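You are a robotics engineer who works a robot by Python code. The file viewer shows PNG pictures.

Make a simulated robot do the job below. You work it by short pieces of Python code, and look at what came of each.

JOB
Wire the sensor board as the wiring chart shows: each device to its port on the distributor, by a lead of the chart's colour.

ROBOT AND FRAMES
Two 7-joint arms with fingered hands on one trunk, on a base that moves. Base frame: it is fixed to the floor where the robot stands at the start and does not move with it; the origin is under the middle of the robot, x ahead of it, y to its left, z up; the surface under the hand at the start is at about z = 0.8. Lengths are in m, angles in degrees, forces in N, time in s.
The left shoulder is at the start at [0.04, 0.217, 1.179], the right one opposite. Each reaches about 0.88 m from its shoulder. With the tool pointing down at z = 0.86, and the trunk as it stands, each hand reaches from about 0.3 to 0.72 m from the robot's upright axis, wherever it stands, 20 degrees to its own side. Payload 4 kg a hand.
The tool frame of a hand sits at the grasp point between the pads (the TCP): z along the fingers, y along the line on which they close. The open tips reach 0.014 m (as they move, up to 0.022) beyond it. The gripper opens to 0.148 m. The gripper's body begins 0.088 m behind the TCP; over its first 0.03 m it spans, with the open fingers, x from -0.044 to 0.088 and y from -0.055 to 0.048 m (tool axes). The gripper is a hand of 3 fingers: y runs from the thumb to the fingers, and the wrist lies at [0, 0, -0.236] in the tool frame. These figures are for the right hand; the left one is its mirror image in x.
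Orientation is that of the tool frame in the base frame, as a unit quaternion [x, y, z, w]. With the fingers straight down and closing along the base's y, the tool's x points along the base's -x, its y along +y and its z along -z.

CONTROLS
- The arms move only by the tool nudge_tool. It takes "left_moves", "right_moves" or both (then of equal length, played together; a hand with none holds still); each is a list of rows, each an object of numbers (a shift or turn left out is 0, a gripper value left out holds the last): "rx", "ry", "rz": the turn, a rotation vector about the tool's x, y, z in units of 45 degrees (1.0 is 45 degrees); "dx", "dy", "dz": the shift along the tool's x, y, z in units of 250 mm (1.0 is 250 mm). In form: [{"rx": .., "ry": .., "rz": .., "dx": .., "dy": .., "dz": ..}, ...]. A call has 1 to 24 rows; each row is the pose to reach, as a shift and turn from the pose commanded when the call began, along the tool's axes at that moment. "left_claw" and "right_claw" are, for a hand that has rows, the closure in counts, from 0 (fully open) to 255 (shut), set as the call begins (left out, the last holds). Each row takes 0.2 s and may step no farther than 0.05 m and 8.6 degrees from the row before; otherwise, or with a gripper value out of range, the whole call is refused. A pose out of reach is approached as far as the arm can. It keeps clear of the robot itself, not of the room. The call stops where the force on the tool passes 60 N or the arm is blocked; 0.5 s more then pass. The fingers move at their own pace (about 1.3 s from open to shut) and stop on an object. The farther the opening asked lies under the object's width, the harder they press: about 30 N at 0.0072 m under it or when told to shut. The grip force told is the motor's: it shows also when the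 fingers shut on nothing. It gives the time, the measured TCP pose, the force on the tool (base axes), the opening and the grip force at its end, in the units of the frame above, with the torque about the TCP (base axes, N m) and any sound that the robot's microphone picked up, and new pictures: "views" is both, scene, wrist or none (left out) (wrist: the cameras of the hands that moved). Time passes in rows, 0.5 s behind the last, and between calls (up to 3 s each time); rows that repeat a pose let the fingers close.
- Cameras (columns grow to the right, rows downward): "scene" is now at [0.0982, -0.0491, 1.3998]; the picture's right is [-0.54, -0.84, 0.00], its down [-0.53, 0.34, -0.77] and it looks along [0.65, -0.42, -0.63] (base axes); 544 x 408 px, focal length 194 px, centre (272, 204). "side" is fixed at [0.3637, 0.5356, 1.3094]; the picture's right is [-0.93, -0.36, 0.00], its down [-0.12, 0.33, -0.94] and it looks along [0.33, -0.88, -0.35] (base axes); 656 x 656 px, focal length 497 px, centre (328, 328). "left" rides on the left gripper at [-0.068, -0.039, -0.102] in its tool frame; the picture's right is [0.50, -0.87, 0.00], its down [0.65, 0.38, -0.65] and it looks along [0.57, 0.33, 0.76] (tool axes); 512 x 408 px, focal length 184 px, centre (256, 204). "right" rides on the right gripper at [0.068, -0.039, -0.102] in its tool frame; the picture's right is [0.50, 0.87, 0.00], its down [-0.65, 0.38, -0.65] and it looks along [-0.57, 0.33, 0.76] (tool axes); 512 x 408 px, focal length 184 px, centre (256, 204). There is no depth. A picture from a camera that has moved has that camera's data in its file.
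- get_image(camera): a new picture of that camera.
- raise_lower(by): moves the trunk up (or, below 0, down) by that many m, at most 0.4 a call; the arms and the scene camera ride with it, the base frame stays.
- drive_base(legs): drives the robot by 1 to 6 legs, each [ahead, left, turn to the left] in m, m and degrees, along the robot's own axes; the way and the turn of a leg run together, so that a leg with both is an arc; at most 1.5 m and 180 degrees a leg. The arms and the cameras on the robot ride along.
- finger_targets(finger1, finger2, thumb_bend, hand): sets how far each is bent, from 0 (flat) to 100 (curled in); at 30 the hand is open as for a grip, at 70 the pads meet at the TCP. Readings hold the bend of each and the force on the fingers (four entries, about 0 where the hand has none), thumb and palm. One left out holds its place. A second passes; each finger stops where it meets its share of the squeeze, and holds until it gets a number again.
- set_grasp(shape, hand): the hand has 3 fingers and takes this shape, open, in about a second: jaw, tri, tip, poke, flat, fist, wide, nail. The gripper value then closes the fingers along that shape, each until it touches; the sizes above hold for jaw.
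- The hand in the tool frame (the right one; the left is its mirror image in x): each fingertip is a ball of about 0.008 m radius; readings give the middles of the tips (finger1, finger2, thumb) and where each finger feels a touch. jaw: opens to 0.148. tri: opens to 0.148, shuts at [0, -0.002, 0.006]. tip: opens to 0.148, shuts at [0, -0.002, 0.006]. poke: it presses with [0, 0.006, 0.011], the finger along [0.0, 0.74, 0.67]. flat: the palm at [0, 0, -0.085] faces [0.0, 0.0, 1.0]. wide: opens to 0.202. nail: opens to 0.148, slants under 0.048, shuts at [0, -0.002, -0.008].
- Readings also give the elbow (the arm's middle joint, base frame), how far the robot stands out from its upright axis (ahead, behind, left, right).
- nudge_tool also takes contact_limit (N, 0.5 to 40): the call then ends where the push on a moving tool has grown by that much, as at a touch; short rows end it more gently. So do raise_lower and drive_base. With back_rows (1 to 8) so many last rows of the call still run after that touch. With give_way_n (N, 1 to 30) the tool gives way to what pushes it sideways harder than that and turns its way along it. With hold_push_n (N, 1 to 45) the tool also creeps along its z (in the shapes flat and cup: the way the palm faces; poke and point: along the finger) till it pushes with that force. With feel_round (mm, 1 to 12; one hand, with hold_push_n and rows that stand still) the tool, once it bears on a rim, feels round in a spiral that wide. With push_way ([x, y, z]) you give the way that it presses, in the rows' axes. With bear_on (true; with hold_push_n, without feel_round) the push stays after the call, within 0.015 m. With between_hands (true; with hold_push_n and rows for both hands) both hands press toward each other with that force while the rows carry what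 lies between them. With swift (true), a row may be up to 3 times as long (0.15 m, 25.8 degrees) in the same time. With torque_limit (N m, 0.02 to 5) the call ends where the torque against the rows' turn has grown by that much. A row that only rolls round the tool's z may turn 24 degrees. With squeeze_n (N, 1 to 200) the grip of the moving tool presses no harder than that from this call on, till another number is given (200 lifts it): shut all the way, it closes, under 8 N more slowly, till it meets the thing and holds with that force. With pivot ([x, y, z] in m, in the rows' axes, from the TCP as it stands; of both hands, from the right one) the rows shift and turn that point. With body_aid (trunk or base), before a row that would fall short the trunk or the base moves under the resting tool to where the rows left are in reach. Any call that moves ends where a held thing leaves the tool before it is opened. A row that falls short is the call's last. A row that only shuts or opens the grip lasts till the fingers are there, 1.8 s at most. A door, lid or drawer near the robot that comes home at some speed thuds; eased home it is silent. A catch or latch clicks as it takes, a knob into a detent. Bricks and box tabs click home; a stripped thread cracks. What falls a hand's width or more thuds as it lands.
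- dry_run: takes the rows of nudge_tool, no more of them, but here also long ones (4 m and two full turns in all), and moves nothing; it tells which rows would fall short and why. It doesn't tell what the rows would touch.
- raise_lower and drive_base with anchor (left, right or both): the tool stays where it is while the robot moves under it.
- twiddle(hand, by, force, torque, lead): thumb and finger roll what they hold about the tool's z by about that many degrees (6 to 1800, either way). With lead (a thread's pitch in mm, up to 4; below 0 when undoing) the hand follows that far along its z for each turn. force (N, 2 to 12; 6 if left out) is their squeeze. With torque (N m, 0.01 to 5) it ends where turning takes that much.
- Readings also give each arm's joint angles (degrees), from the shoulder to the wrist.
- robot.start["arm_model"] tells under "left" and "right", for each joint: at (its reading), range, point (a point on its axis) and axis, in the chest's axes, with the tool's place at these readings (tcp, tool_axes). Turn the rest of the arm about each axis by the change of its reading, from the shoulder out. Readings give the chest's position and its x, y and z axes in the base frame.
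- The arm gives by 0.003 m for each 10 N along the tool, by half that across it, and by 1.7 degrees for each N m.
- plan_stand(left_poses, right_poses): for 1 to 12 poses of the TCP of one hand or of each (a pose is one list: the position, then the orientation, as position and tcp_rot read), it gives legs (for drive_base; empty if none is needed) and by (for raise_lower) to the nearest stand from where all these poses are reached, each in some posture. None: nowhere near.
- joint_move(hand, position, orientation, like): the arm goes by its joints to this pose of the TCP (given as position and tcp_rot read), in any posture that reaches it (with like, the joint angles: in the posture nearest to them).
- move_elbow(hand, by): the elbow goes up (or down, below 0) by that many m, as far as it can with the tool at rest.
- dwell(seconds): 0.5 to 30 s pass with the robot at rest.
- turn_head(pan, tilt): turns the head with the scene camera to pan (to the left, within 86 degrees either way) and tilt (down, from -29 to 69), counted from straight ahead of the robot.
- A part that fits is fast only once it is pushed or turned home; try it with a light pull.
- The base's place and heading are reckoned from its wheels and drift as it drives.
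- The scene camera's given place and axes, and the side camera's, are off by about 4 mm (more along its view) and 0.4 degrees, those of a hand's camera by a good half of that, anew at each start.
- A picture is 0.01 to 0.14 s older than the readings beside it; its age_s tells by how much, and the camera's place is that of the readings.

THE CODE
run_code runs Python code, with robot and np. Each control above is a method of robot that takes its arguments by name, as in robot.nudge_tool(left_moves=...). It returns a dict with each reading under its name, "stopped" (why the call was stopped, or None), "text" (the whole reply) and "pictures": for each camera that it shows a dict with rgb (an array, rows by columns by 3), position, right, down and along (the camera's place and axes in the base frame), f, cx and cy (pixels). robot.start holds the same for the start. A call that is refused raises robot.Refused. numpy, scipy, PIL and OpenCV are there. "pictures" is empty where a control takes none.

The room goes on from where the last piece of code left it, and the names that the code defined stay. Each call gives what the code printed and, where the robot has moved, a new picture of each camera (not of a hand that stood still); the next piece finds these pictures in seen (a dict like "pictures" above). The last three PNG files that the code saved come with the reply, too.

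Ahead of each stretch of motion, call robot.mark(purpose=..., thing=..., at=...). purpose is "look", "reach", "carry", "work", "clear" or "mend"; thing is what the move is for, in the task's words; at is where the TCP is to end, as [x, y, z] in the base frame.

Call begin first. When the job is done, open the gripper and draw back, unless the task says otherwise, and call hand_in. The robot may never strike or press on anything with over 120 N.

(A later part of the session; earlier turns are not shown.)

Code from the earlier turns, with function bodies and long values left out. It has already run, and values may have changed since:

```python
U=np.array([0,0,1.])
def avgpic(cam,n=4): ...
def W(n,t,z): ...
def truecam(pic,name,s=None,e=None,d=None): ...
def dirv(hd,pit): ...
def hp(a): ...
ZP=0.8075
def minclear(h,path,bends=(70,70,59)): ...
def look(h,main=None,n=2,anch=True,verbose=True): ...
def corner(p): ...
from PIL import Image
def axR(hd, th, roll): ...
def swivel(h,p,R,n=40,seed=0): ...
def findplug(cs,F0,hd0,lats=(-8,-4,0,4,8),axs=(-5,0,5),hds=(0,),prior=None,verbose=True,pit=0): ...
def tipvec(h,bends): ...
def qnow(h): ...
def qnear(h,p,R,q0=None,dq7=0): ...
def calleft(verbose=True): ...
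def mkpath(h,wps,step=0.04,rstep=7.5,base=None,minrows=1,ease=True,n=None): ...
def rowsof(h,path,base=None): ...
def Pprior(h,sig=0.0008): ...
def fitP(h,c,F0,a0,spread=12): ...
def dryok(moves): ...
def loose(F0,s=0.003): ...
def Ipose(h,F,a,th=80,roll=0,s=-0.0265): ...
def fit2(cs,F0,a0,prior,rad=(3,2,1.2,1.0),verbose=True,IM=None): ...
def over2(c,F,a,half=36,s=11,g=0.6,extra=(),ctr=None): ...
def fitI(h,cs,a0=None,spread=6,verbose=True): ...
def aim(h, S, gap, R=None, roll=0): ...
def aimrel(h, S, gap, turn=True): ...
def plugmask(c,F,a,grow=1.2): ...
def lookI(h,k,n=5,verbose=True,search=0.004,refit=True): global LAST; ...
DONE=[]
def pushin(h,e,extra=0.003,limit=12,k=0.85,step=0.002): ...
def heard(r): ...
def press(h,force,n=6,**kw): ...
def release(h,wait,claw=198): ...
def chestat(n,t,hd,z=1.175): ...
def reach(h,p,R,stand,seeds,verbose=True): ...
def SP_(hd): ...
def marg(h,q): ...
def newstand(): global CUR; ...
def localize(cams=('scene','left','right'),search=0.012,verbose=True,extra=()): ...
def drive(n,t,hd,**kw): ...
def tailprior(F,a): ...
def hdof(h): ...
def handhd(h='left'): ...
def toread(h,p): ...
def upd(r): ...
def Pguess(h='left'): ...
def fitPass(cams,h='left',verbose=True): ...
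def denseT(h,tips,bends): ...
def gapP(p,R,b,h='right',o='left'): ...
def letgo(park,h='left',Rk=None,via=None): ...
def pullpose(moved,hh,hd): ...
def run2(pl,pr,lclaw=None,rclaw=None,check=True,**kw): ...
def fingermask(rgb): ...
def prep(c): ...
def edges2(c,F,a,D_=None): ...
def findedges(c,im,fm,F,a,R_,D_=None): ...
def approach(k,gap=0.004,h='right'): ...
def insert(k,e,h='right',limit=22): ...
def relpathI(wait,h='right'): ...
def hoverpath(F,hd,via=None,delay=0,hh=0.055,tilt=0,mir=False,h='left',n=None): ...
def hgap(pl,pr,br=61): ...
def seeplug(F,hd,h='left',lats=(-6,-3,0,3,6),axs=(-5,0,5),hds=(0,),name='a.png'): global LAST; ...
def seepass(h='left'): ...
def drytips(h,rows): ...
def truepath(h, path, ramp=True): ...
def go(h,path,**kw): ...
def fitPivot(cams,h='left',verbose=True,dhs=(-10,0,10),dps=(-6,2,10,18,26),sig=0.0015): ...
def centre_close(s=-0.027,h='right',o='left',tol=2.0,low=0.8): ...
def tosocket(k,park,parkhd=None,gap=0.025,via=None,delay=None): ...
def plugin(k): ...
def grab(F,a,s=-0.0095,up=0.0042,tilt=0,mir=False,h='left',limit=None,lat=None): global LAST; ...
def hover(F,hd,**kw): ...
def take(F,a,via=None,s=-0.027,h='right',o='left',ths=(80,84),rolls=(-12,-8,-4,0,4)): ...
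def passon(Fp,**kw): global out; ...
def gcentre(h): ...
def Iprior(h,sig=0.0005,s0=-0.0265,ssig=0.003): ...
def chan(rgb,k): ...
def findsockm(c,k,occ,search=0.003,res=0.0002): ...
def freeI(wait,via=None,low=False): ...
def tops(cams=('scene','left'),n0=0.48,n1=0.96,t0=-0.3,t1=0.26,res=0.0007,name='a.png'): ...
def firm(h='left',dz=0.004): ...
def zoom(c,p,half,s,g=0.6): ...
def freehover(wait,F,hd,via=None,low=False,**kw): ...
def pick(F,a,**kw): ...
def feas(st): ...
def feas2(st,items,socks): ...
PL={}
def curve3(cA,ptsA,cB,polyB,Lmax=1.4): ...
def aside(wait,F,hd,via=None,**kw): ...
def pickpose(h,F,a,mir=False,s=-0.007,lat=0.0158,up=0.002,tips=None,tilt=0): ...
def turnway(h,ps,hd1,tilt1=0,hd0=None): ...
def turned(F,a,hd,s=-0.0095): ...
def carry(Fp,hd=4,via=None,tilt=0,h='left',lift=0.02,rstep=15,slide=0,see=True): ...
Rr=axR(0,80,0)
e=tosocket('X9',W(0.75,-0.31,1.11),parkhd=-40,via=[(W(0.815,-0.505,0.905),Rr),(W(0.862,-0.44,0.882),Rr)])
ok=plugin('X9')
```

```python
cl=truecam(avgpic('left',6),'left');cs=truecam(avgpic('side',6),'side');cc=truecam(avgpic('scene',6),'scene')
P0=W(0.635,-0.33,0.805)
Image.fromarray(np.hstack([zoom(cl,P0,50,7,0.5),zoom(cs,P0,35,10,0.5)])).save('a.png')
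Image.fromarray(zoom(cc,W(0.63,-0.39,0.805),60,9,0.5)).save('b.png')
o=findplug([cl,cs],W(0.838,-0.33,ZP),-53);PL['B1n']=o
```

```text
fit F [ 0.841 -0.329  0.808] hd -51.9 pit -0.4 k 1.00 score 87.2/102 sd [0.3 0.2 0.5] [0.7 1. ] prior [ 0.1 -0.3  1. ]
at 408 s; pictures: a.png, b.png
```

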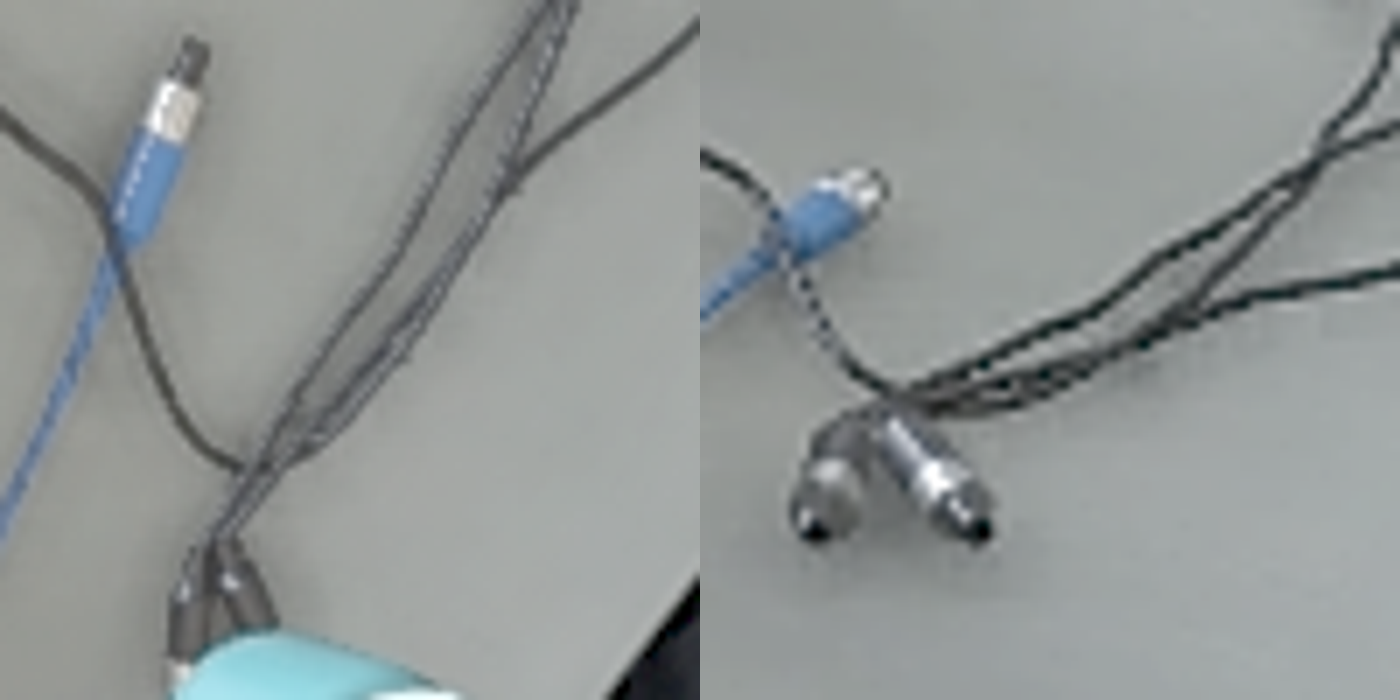

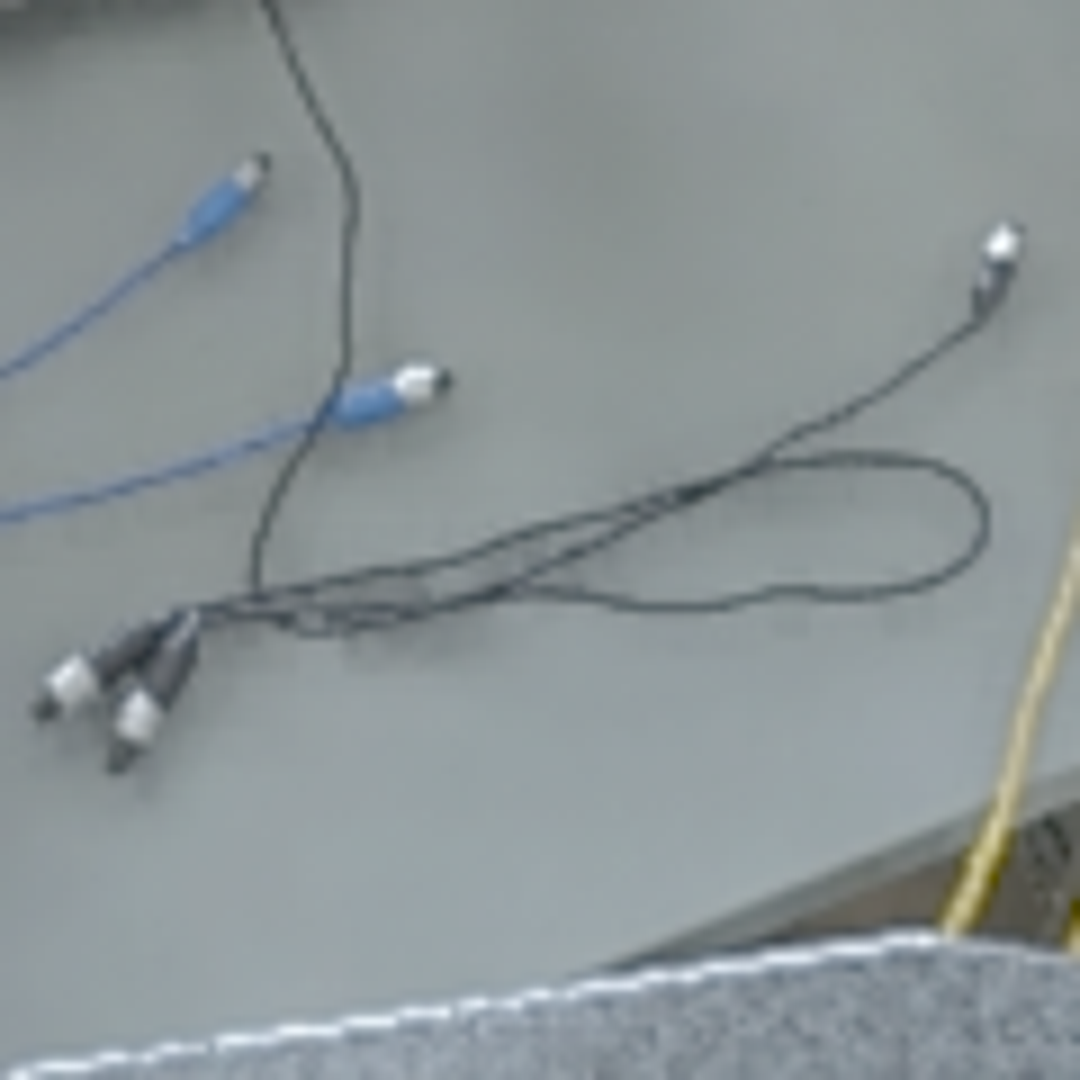

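```python
THING='blue lead for HORN';F,a=PL['B1n'];hd=hp(a)[0]
pl,pg,sw=hoverpath(F,hd);mc=minclear('left',pl,(69,69,57));print(mc,len(pl))
if min(mc.values())>10:
    r=hover(F,hd)
    if r and not r['stopped']:F1,a1=seeplug(F,hd,lats=(-3,0,3),axs=(-3,0,3))
```

```text
{'dist': 59.9, 'dev': 58.6, 'plate': 94.2, 'table': 65.5} 7
rows 7 hand gap 167 {'dist': 60.9, 'dev': 58.6, 'plate': 94.2, 'table': 65.4}
cmd corr [-1.3 -0.  -0.6]
t 410.3 stop: None | left B [ 0.845 -0.314  0.87 ] F [-0.1 -0.  -0.8] Tq [0.   0.   0.01] w 0.0236 gf 0.0 bend [69.0, 69.0, 57.0] ff [0.0, 0.0, 0.1, 0.1, 0.1, 0.0]
   tips [[-0.0075, 0.0048, 0.0059], [0.009, 0.0048, 0.0056], [-0.0005, -0.0324, 0.0064]] q [96.2, 12.0, -115.2, 58.1, -97.1, 86.6, -111.0]
fit F [ 840.2 -330.4  807.4] hd -51.8 pit 0.2 score 48.9/68 sd [0.1 0.3 0.7] [0.4 0.9] prior [-0.1  0.2]
at 410 s; pictures: scene, left, side, a.png
```

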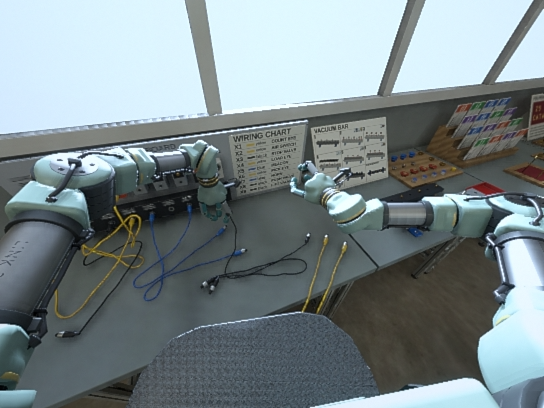

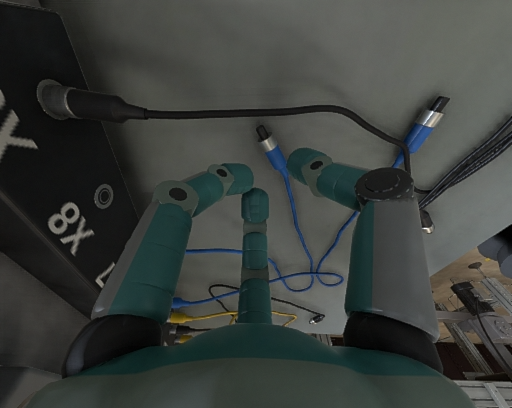

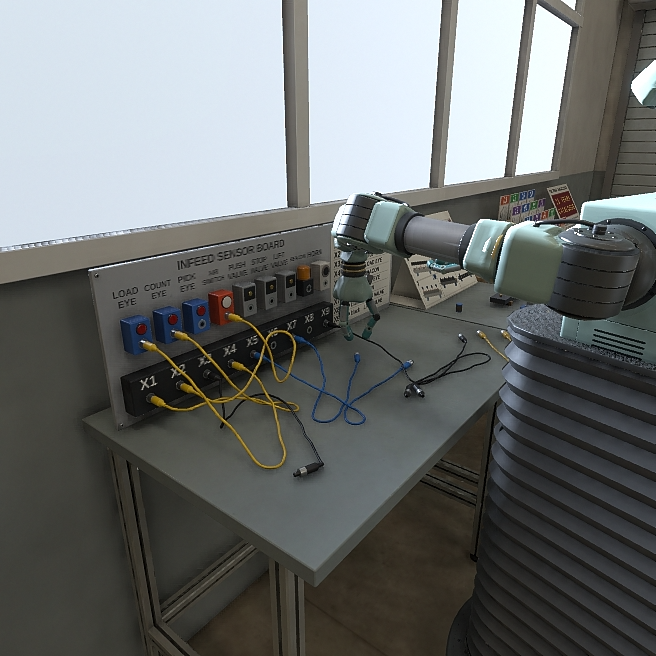

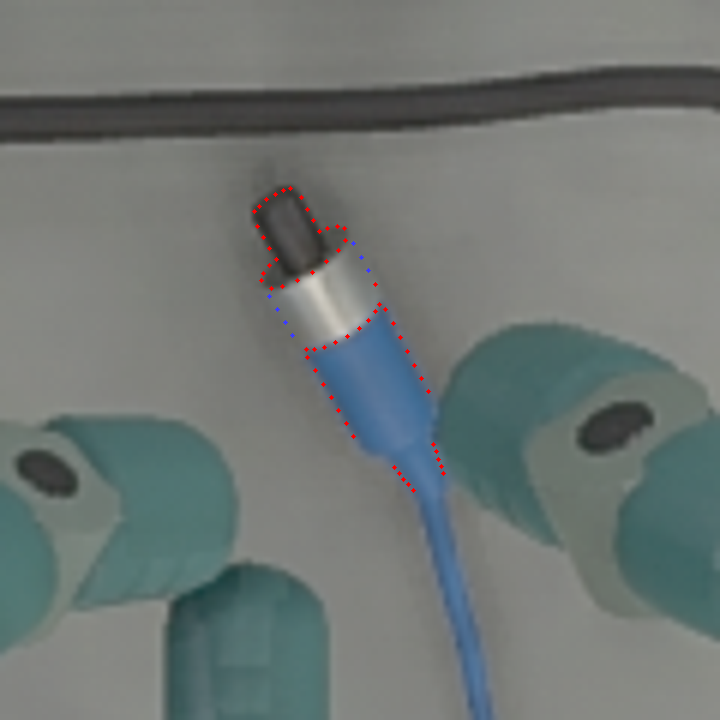

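```python
ok=pick(F1,a1,up=0.0046)
if ok:ok=passon(W(0.785,-0.42,0.965),hd=2,lift=0.035)
print(ok)
```

```text
cmd corr [-0.2  0.7 -0.4]
t 411.8 stop: None | left B [ 0.844 -0.315  0.818] F [ 0.   0.9 -0.5] Tq [-0.    0.01 -0.01] w 0.0236 gf 0.1 bend [69.0, 69.0, 57.0] ff [0.0, 0.1, 0.0, 0.0, 0.1, 0.0]
   tips [[-0.0075, 0.0048, 0.0059], [0.009, 0.0048, 0.0056], [-0.0005, -0.0324, 0.0064]] q [90.6, 10.7, -115.5, 54.7, -97.9, 82.8, -110.6]
t 413.1 stop: None | left B [ 0.844 -0.315  0.819] F [-0.8  0.4  0.4] Tq [0.02 0.01 0.01] w 0.0128 gf 6.6 bend [68.0, 68.0, 66.0] ff [3.1, 3.9, 0.0, 0.0, 7.3, 0.1]
   tips [[-0.0092, 0.0067, 0.0063], [0.008, 0.0073, 0.0072], [-0.0003, -0.0196, 0.0084]] q [90.6, 10.7, -115.5, 54.7, -97.8, 82.8, -110.7]
[[-0.0088, 0.0009, 0.0075], [0.008, 0.0014, 0.0077], [0.0003, -0.0147, 0.0089]]
pick True
rows 12 hand gap 76 {'dist': 62.2, 'dev': 57.4, 'plate': 94.5, 'table': 14.3}
cmd corr [ 0.6 -2.5  0.2]
t 416.2 stop: None | left B [ 0.776 -0.415  0.974] F [-0.   0.1 -0.7] Tq [-0.03  0.02  0.  ] w 0.0121 gf 8.4 bend [68.0, 69.0, 66.0] ff [4.1, 4.9, 0.0, 0.1, 8.3, 0.1]
   tips [[-0.009, 0.0056, 0.0059], [0.0081, 0.0075, 0.0061], [-0.0003, -0.0196, 0.0084]] q [106.0, 2.2, -110.5, 61.2, -95.7, 96.7, -49.1]
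[[-0.0083, 0.0015, 0.0067], [0.0091, 0.0011, 0.0072], [0.0, -0.0143, 0.0108]] []
fit F [ 785.2 -421.1  966.7] hd -0.3 pit 3.5 score 33.1/68 sd [0.5 0.4 1. ] [0.5 1.3] prior [-0.3 -0.7  0.2 -0.7]
[[-1.2, 12.1, 2.7], [-18.4, 13.3, 3.5], [-9.0, -13.4, 0.8]]
th,roll (80, 4) rows 10 gap 1.9 (np.float64(-1.4), 40, 64)
cmd corr [ 0.7 -0.1 -1.7]
t 418.6 stop: None | right B [ 0.753 -0.42   0.964] F [ 0.5  0.5 -0.2] Tq [0.03 0.01 0.  ] w 0.0344 gf 0.0 bend [61.0, 61.0, 61.0] ff [0.0, 0.0, 0.0, 0.1, 0.0, 0.0]
   tips [[0.0211, 0.0122, 0.0055], [-0.0214, 0.0122, 0.0071], [0.0002, -0.0249, 0.0056]] q [67.3, 26.2, -98.9, 123.9, 9.9, -104.3, -57.7]
fit F [ 784.9 -422.8  966.4] hd -0.3 pit 2.4 score 39.1/72 sd [1.  0.3 0.4] [0.7 0.6] prior [ 0.  -0.  -0.3 -0.2]
[[-28.0, -20.3, -11.6], [-26.7, 22.1, -14.6], [-23.3, 3.0, 23.8]] mean [-26.    1.6   0. ]
t 420.3 stop: None | right B [ 0.753 -0.42   0.964] F [ 0.8  0.6 -0.1] Tq [ 0.01 -0.02  0.03] w 0.0125 gf 17.4 bend [68.0, 68.0, 66.0] ff [15.0, 16.0, 0.0, 0.1, 15.8, 0.0]
   tips [[0.0105, 0.0059, 0.0052], [-0.0107, 0.0067, 0.0059], [-0.0001, -0.0135, 0.0046]] q [67.4, 26.3, -99.0, 123.8, 9.9, -104.3, -57.7]
[[0.0068, 0.0055, 0.0053], [-0.008, 0.0038, 0.0062], [-0.0003, -0.0082, 0.0058]]
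t 420.3 stop: None | left B [ 0.776 -0.416  0.974] F [-0.6  0.1  0.7] Tq [0.   0.02 0.01] w 0.012 gf 9.6 bend [69.0, 69.0, 66.0] ff [4.0, 6.4, 0.0, 0.0, 8.3, 0.0]
   tips [[-0.009, 0.0056, 0.0059], [0.0081, 0.0075, 0.0061], [-0.0003, -0.0196, 0.0084]] q [105.8, 2.1, -110.5, 61.2, -95.7, 96.6, -49.1]
tip radii [12.  12.6 13.5]
True
at 420 s; pictures: scene, right, left, side, b.png, c.png, a.png
```

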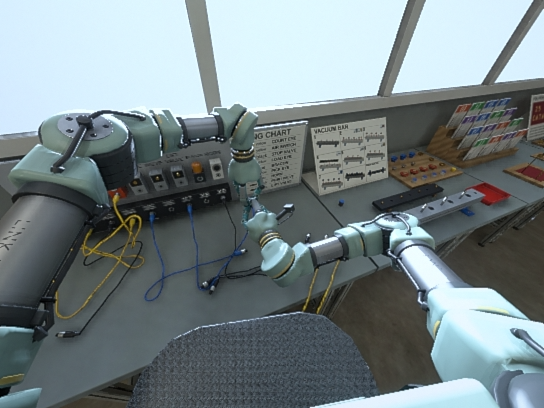

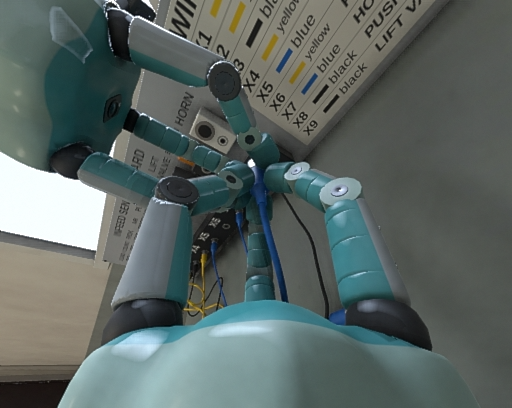

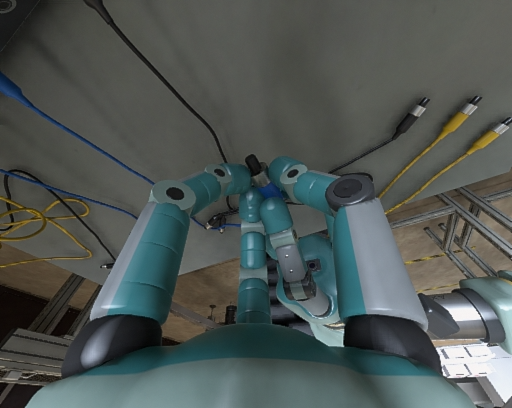

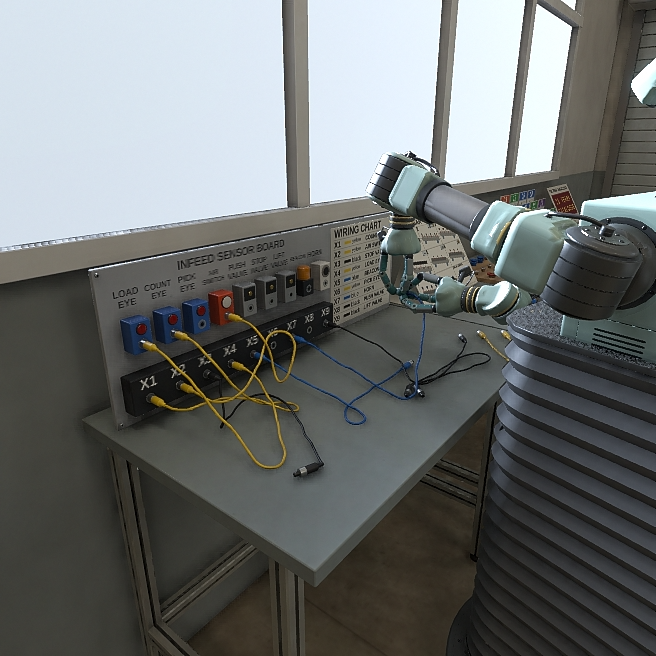

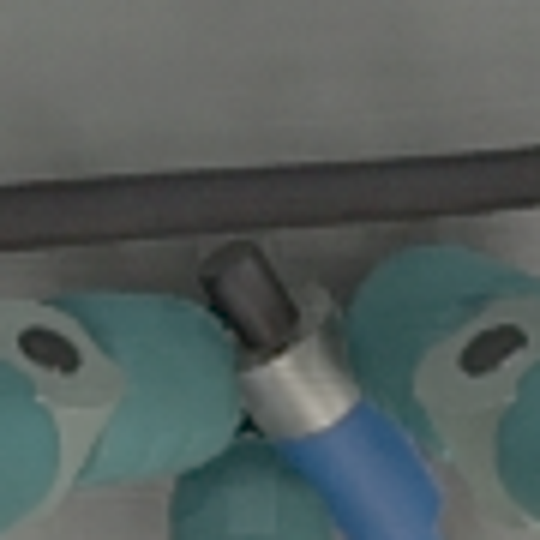

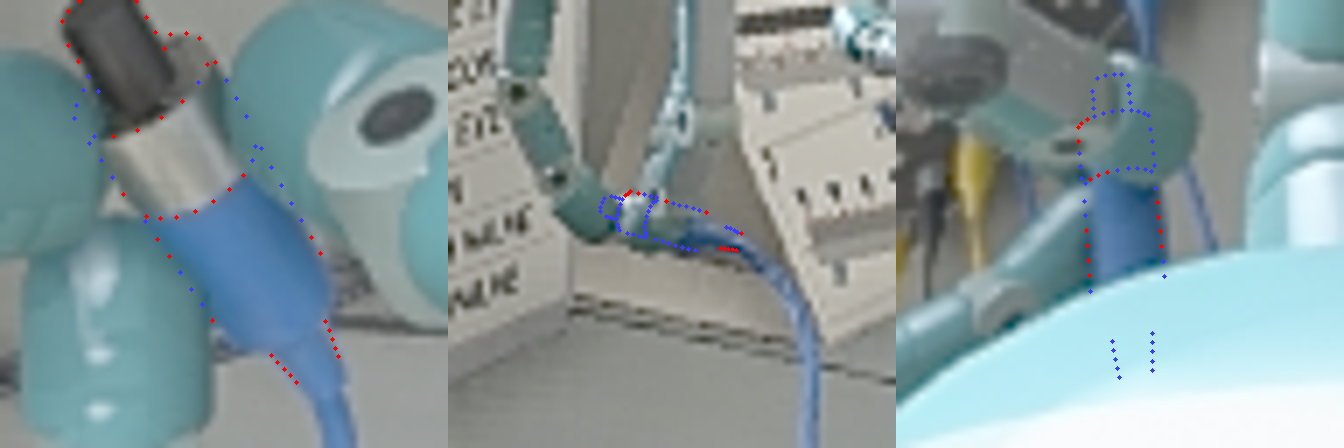

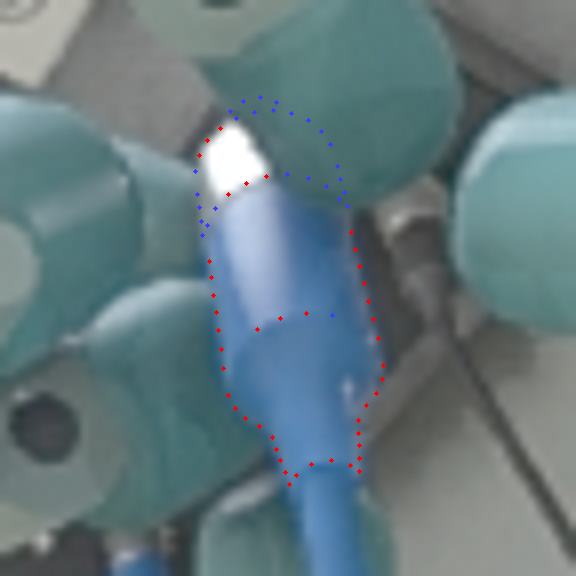

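```python
e=tosocket('HORN',W(0.70,-0.22,1.14),parkhd=50);print(e)
```

```text
t 422.5 stop: stopped in row 3 (left hand): the held thing left the tool; the commanded pose is now the measured one | left B [ 0.781 -0.411  0.981] F [ 0.4  0.  -0.1] Tq [ 0.   -0.04 -0.02] w 0.0248 gf 0.2 bend [69.0, 69.0, 57.0] ff [0.0, 0.0, 0.0, 0.0, 0.0, 0.1]
   tips [[-0.009, 0.0054, 0.0053], [0.0094, 0.0062, 0.006], [-0.0004, -0.0333, 0.0068]] q [106.4, 2.1, -110.7, 60.1, -95.3, 97.4, -50.6]
fit F [ 786.  -422.7  964.8] hd -3.6 pit 1.2 score 26.6/72 sd [0.6 0.2 0.3] [0.6 0.5] prior [-1.6 -1.7 -0.3]
  in tool: F [ 1.6 -2.9 32.8] a [ 0.063 -0.106  0.992] tip [ 2.2 -3.9 42.4]
cmd corr [-0.2  1.2 -0.1]
delay 3 gap 25 {'dist': 76.4, 'dev': 47.5, 'plate': 87.5, 'table': 132.0}
t 426.1 stop: None | left B [ 0.7   -0.22   1.141] F [-0.1 -0.6  1.1] Tq [-0.03 -0.01 -0.02] w 0.0231 gf 0.1 bend [69.0, 69.0, 57.0] ff [0.0, 0.0, 0.1, 0.2, 0.0, 0.2]
   tips [[-0.009, 0.0054, 0.0053], [0.0094, 0.0062, 0.006], [-0.0004, -0.0333, 0.0068]] q [130.3, 32.1, -108.7, 96.9, -92.3, 110.6, -2.6]
t 426.1 stop: None | right B [ 0.891 -0.352  0.97 ] F [-0.  -0.2  0. ] Tq [-0.03 -0.02 -0.01] w 0.0132 gf 17.5 bend [68.0, 68.0, 66.0] ff [15.7, 17.1, 0.0, 0.0, 16.0, 0.1]
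   tips [[0.0107, 0.0061, 0.0045], [-0.0111, 0.0061, 0.0055], [-0.0005, -0.012, 0.0048]] q [76.9, 10.6, -100.9, 91.4, 9.2, -77.5, -60.7]
fit F [ 924.4 -350.8  968. ] hd 2.3 pit -0.9 score 26.8/72 sd [0.7 0.2 0.3] [0.5 0.5] prior [-0.5 -0.9 -0.2]
  in tool: F [ 0.8 -2.3 32.7] a [ 0.022 -0.092  0.996] tip [ 1.  -3.2 42.3]
anchor HORN(0.94 0.8 -2.2) shift [ 0.8 -0.4  1.9]
tip-socket [-24.1   1.3  -0.6] hd,pit [ 2.3 -0.9]
[-24.124   1.349  -0.592]
at 426 s; pictures: scene, right, left, side, c.png, b.png
```

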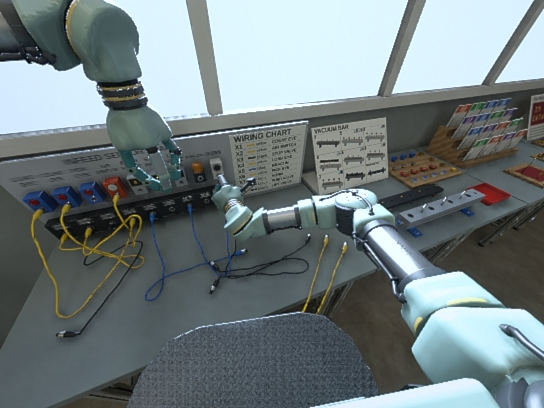

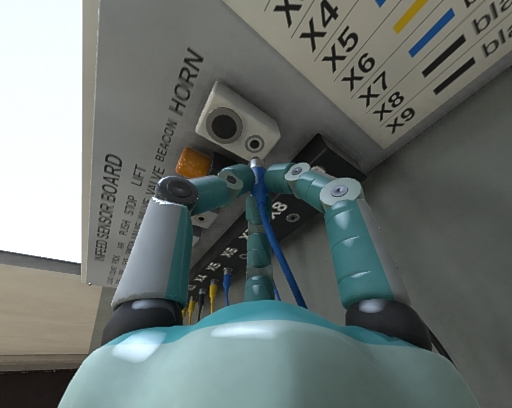

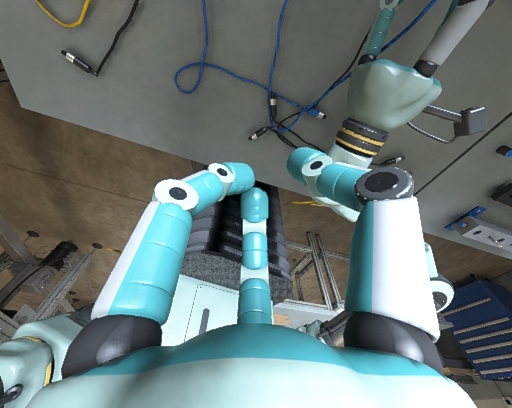

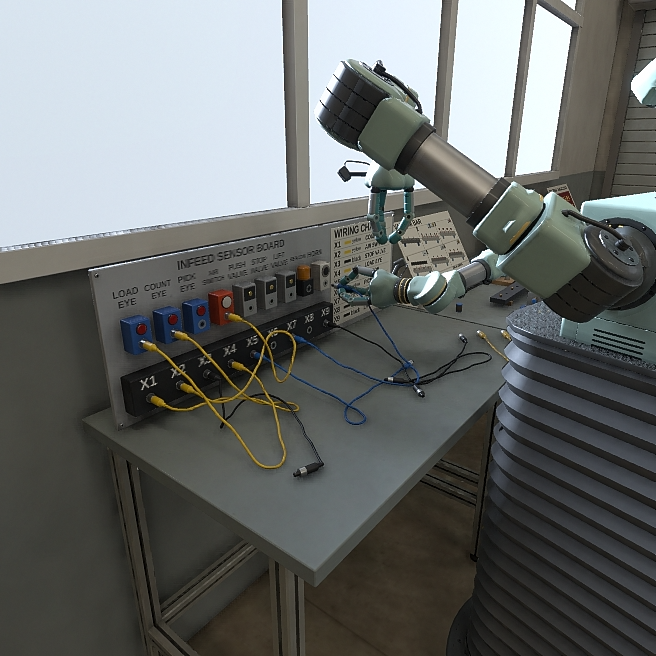

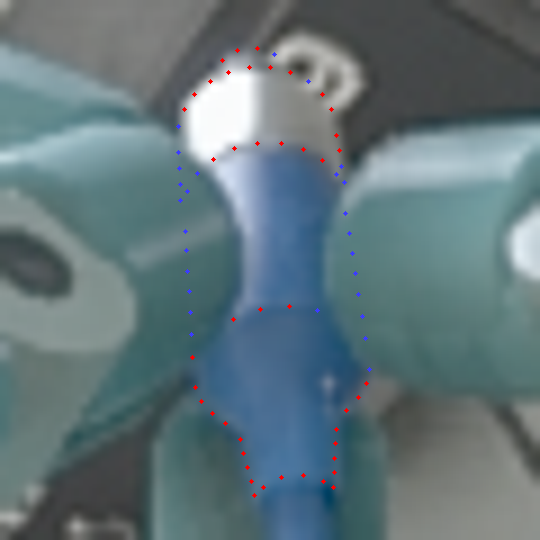

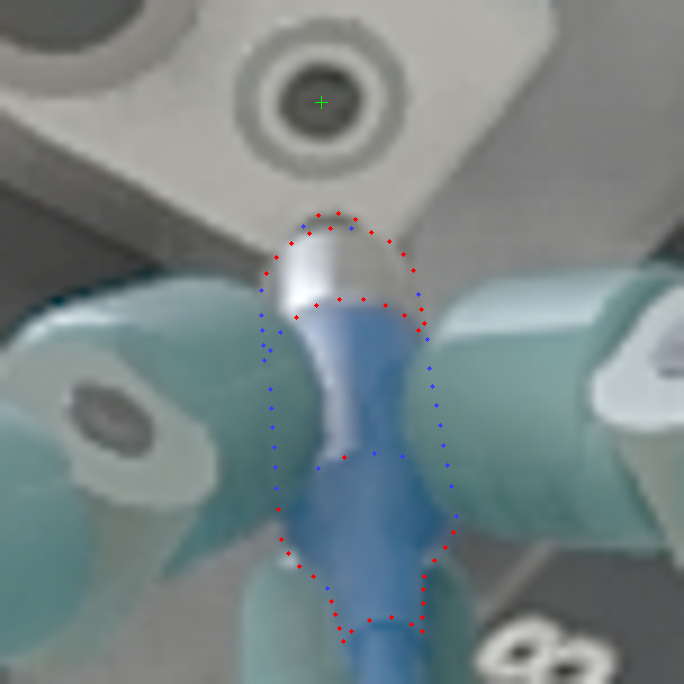

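```python
ok=plugin('HORN');print(ok,DONE)
```

```text
t 427.6 stop: None | right B [ 0.91  -0.352  0.971] F [-1.   0.1 -0.8] Tq [ 0.02 -0.    0.  ] w 0.0132 gf 17.0 bend [68.0, 68.0, 66.0] ff [15.7, 17.2, 0.0, 0.0, 15.9, 0.0]
   tips [[0.0107, 0.0061, 0.0045], [-0.0111, 0.0061, 0.0055], [-0.0005, -0.012, 0.0048]] q [76.5, 7.8, -100.3, 85.6, 8.7, -77.0, -60.4]
anchor HORN(0.92 2.2 -0.6) shift [ 0.9 -1.8  0.2]
tip-socket [-5.4 -0.8  1.1] hd,pit [-0.1  0. ]
t 430.5 stop: stopped in row 9 (right hand): the force on the tool changed by as much as was asked; the commanded pose now lies on the row's line, as far along as the tool got | right B [ 0.925 -0.351  0.97 ] F [-8.6 -1.9  2. ] Tq [-0.   -0.02 -0.03] w 0.0143 gf 24.9 bend [69.0, 68.0, 66.0] ff [25.0, 24.6, 0.0, 0.0, 25.8, 0.1]
   tips [[0.0105, 0.0062, 0.0041], [-0.0111, 0.0061, 0.0055], [-0.001, -0.0117, 0.0038]] q [76.9, 6.2, -100.7, 80.8, 7.5, -73.0, -60.7]
['heard: snap']
anchor X8(0.95 1.6 -2.2) BEACON(0.90 2.0 -1.0) HORN(0.78 -0.4 -2.8) shift [1.2 0.9 2.1]
tip-socket [9.3 0.7 2. ] hd,pit [-0.2  0.1]
True ['X1', 'X3', 'X4', 'COUNT', 'X2', 'AIR', 'LOAD', 'X5', 'X7', 'X9', 'HORN']
at 431 s; pictures: scene, right, side, a.png, b.png
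```

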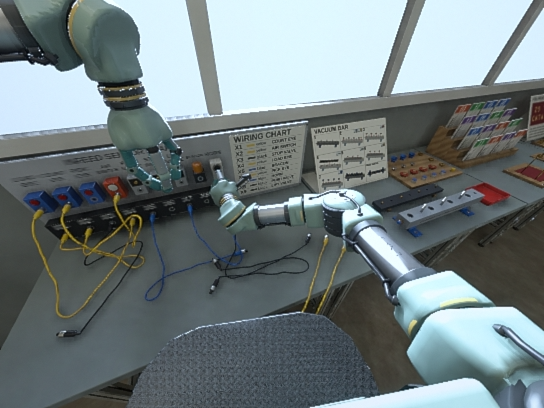

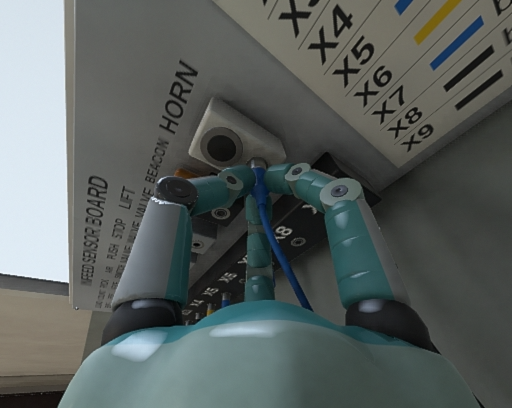

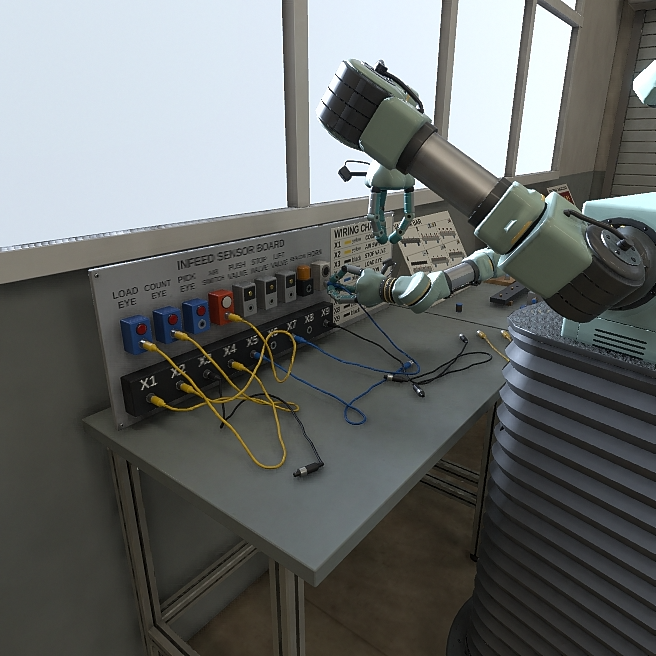

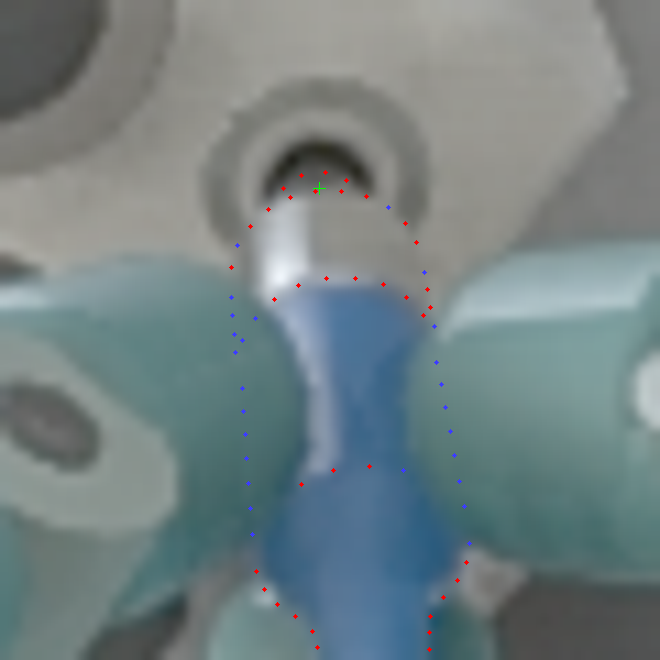

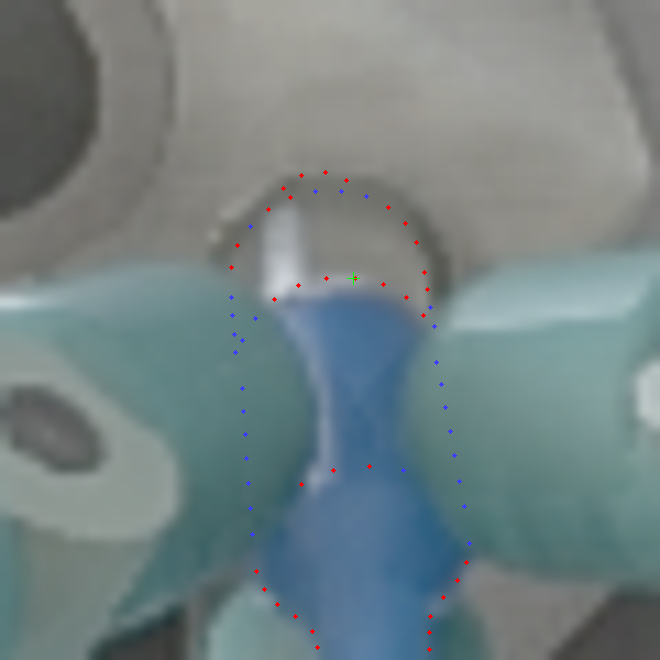

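```python
r=freeI((W(0.78,-0.55,1.03),axR(0,80,0)),via=[(W(0.80,-0.43,1.02),axR(0,80,0))])
tops(('scene','left'),0.52,0.86,-0.48,-0.10,res=0.0005,name='t1.png')
cl=truecam(avgpic('left',6),'left');cs=truecam(avgpic('side',6),'side');cc=truecam(avgpic('scene',6),'scene')
P0=W(0.67,-0.30,0.805)
Image.fromarray(np.hstack([zoom(cl,P0,50,7,0.5),zoom(cs,P0,35,10,0.5)])).save('a.png')
```

```text
cmd corr [-1.7 -0.1  0. ]
t 434.4 stop: None | right B [ 0.78  -0.55   1.031] F [1.  0.1 0.1] Tq [-0.01 -0.01  0.04] w 0.0326 gf 0.0 bend [61.0, 61.0, 61.0] ff [0.0, 0.1, 0.0, 0.0, 0.0, 0.0]
   tips [[0.0204, 0.0119, 0.0058], [-0.0211, 0.0121, 0.0059], [0.0003, -0.0243, 0.0057]] q [79.9, 46.3, -93.7, 124.4, 18.0, -76.0, -67.7]
hand gap 114 []
at 434 s; pictures: scene, right, side, t1.png, a.png
```

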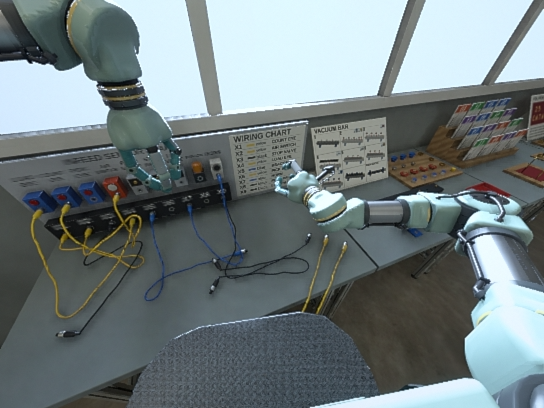

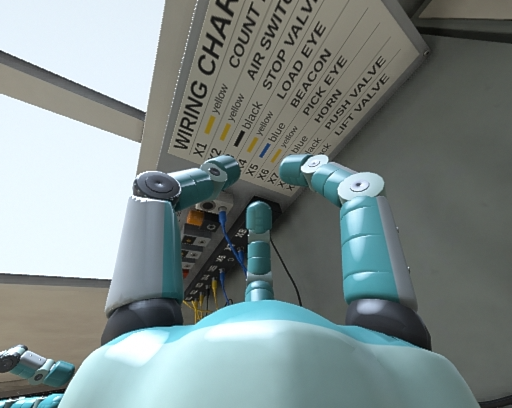

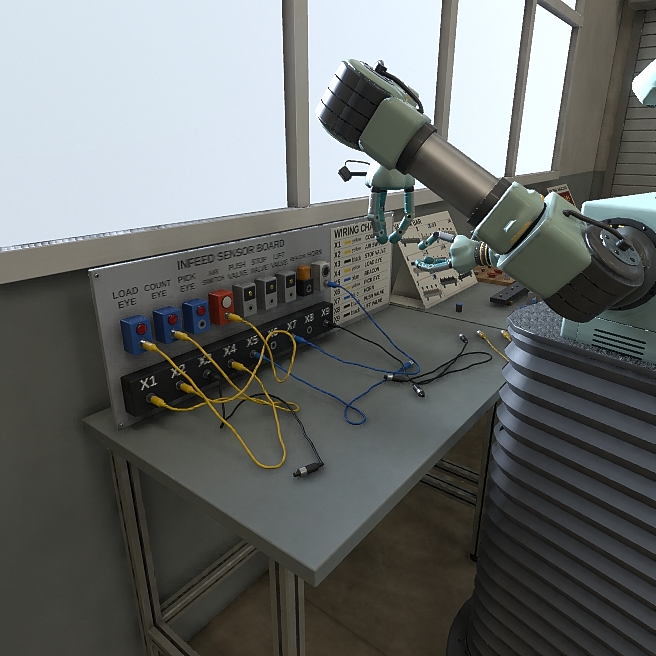

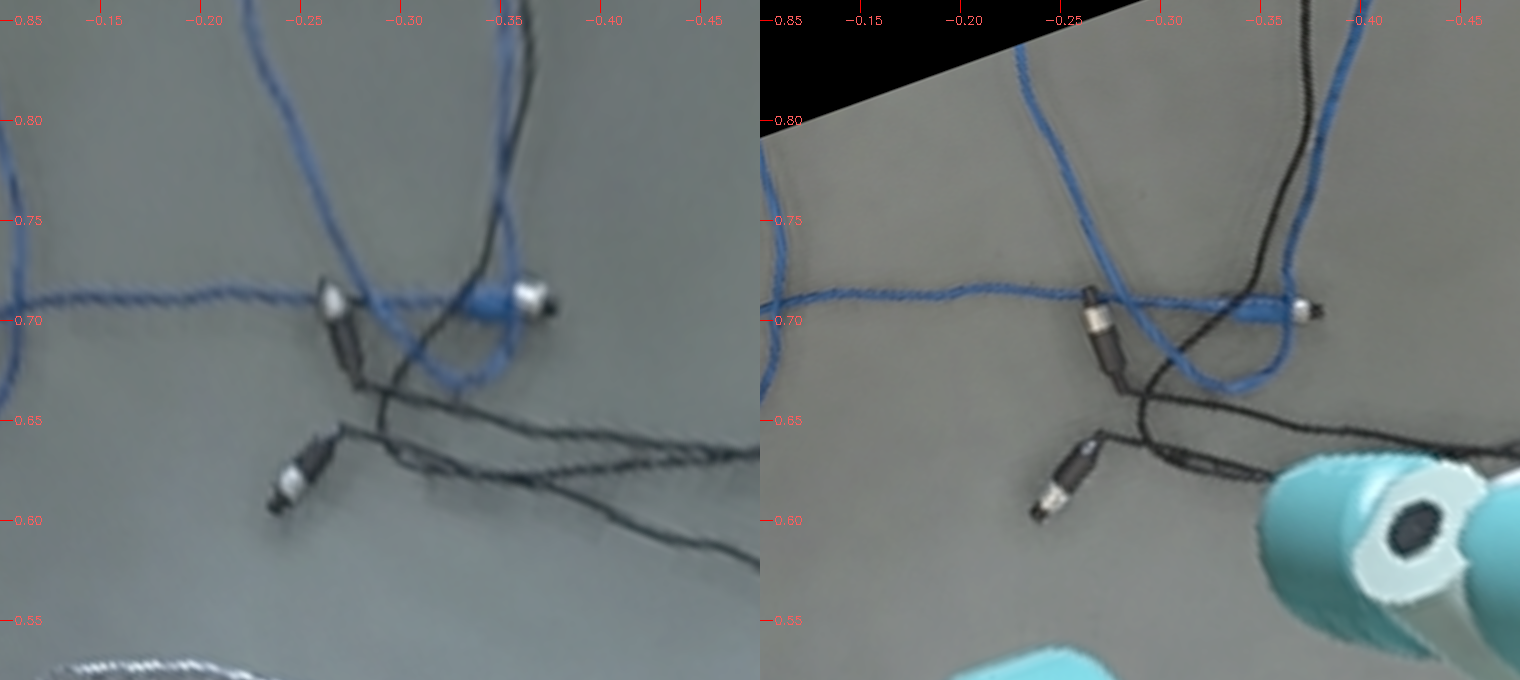

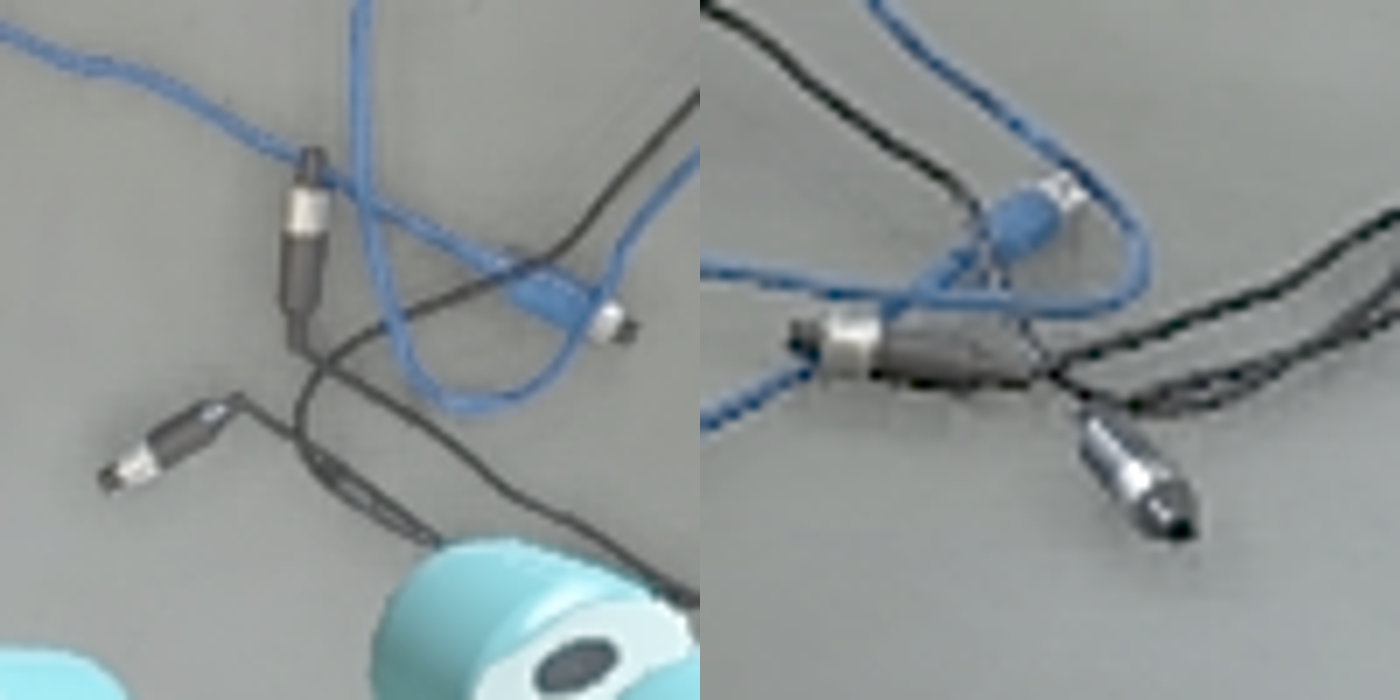

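```python
THING='black lead for X8'
def freeprior(F,a):
    return np.array([((F-0.005*a)[2]-ZP)/0.0015,(hp(a)[1]+5)/8.0])
o=findplug([cl,cs,cc],W(0.608,-0.242,ZP),140,lats=(-4,0,4),axs=(-4,0,4),prior=freeprior,pit=-8);F,a=o
Image.fromarray(np.hstack([over2(c,F,a,22,10,0.5) for c in (cl,cs,cc)])).save('c.png')
hd=hp(a)[0]
if abs(hd-140)<15:
    r=hover(F*[1,1,0]+ZP*U,hd)
    if r and not r['stopped']:
        LAST=look('left',anch=False,n=4)
        b=max([fit2([LAST],F+1e-3*dl*np.cross(U,a),dirv(hd,pt),freeprior,rad=(4,2),verbose=False) for dl in(-3,0,3) for pt in (0,-7,-14)],key=lambda t:t[2])
        F1,a1,sc_=fit2([LAST],b[0],b[1],freeprior,rad=(1.5,1.0));Image.fromarray(over2(LAST,F1,a1,60,6,0.55)).save('a.png')
```

```text
fit F [ 0.61  -0.242  0.81 ] hd 139.1 pit 4.0 k 0.95 score 121.4/151 sd [0.3 0.3 0.5] [0.7 1.3] prior [1.7 1.1 0.4]
rows 8 hand gap 190 {'dist': 286.6, 'dev': 245.3, 'plate': 245.3, 'table': 65.1}
cmd corr [-0.5 -1.6  1.1]
t 437.1 stop: None | left B [ 0.608 -0.257  0.871] F [0.5 0.5 0.4] Tq [-0.01 -0.01  0.03] w 0.023 gf 0.0 bend [69.0, 69.0, 57.0] ff [0.0, 0.0, 0.0, 0.1, 0.0, 0.0]
   tips [[-0.009, 0.0054, 0.0053], [0.0094, 0.0062, 0.006], [-0.0004, -0.0333, 0.0068]] q [96.2, 29.5, -108.0, 124.6, -120.6, 89.0, 131.7]
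fit F [ 610.9 -242.7  807. ] hd 139.6 pit 3.3 score 50.4/68 sd [0.2 0.5 1.2] [0.5 1.9] prior [-0.6  1. ]
at 437 s; pictures: scene, left, side, c.png, a.png
```

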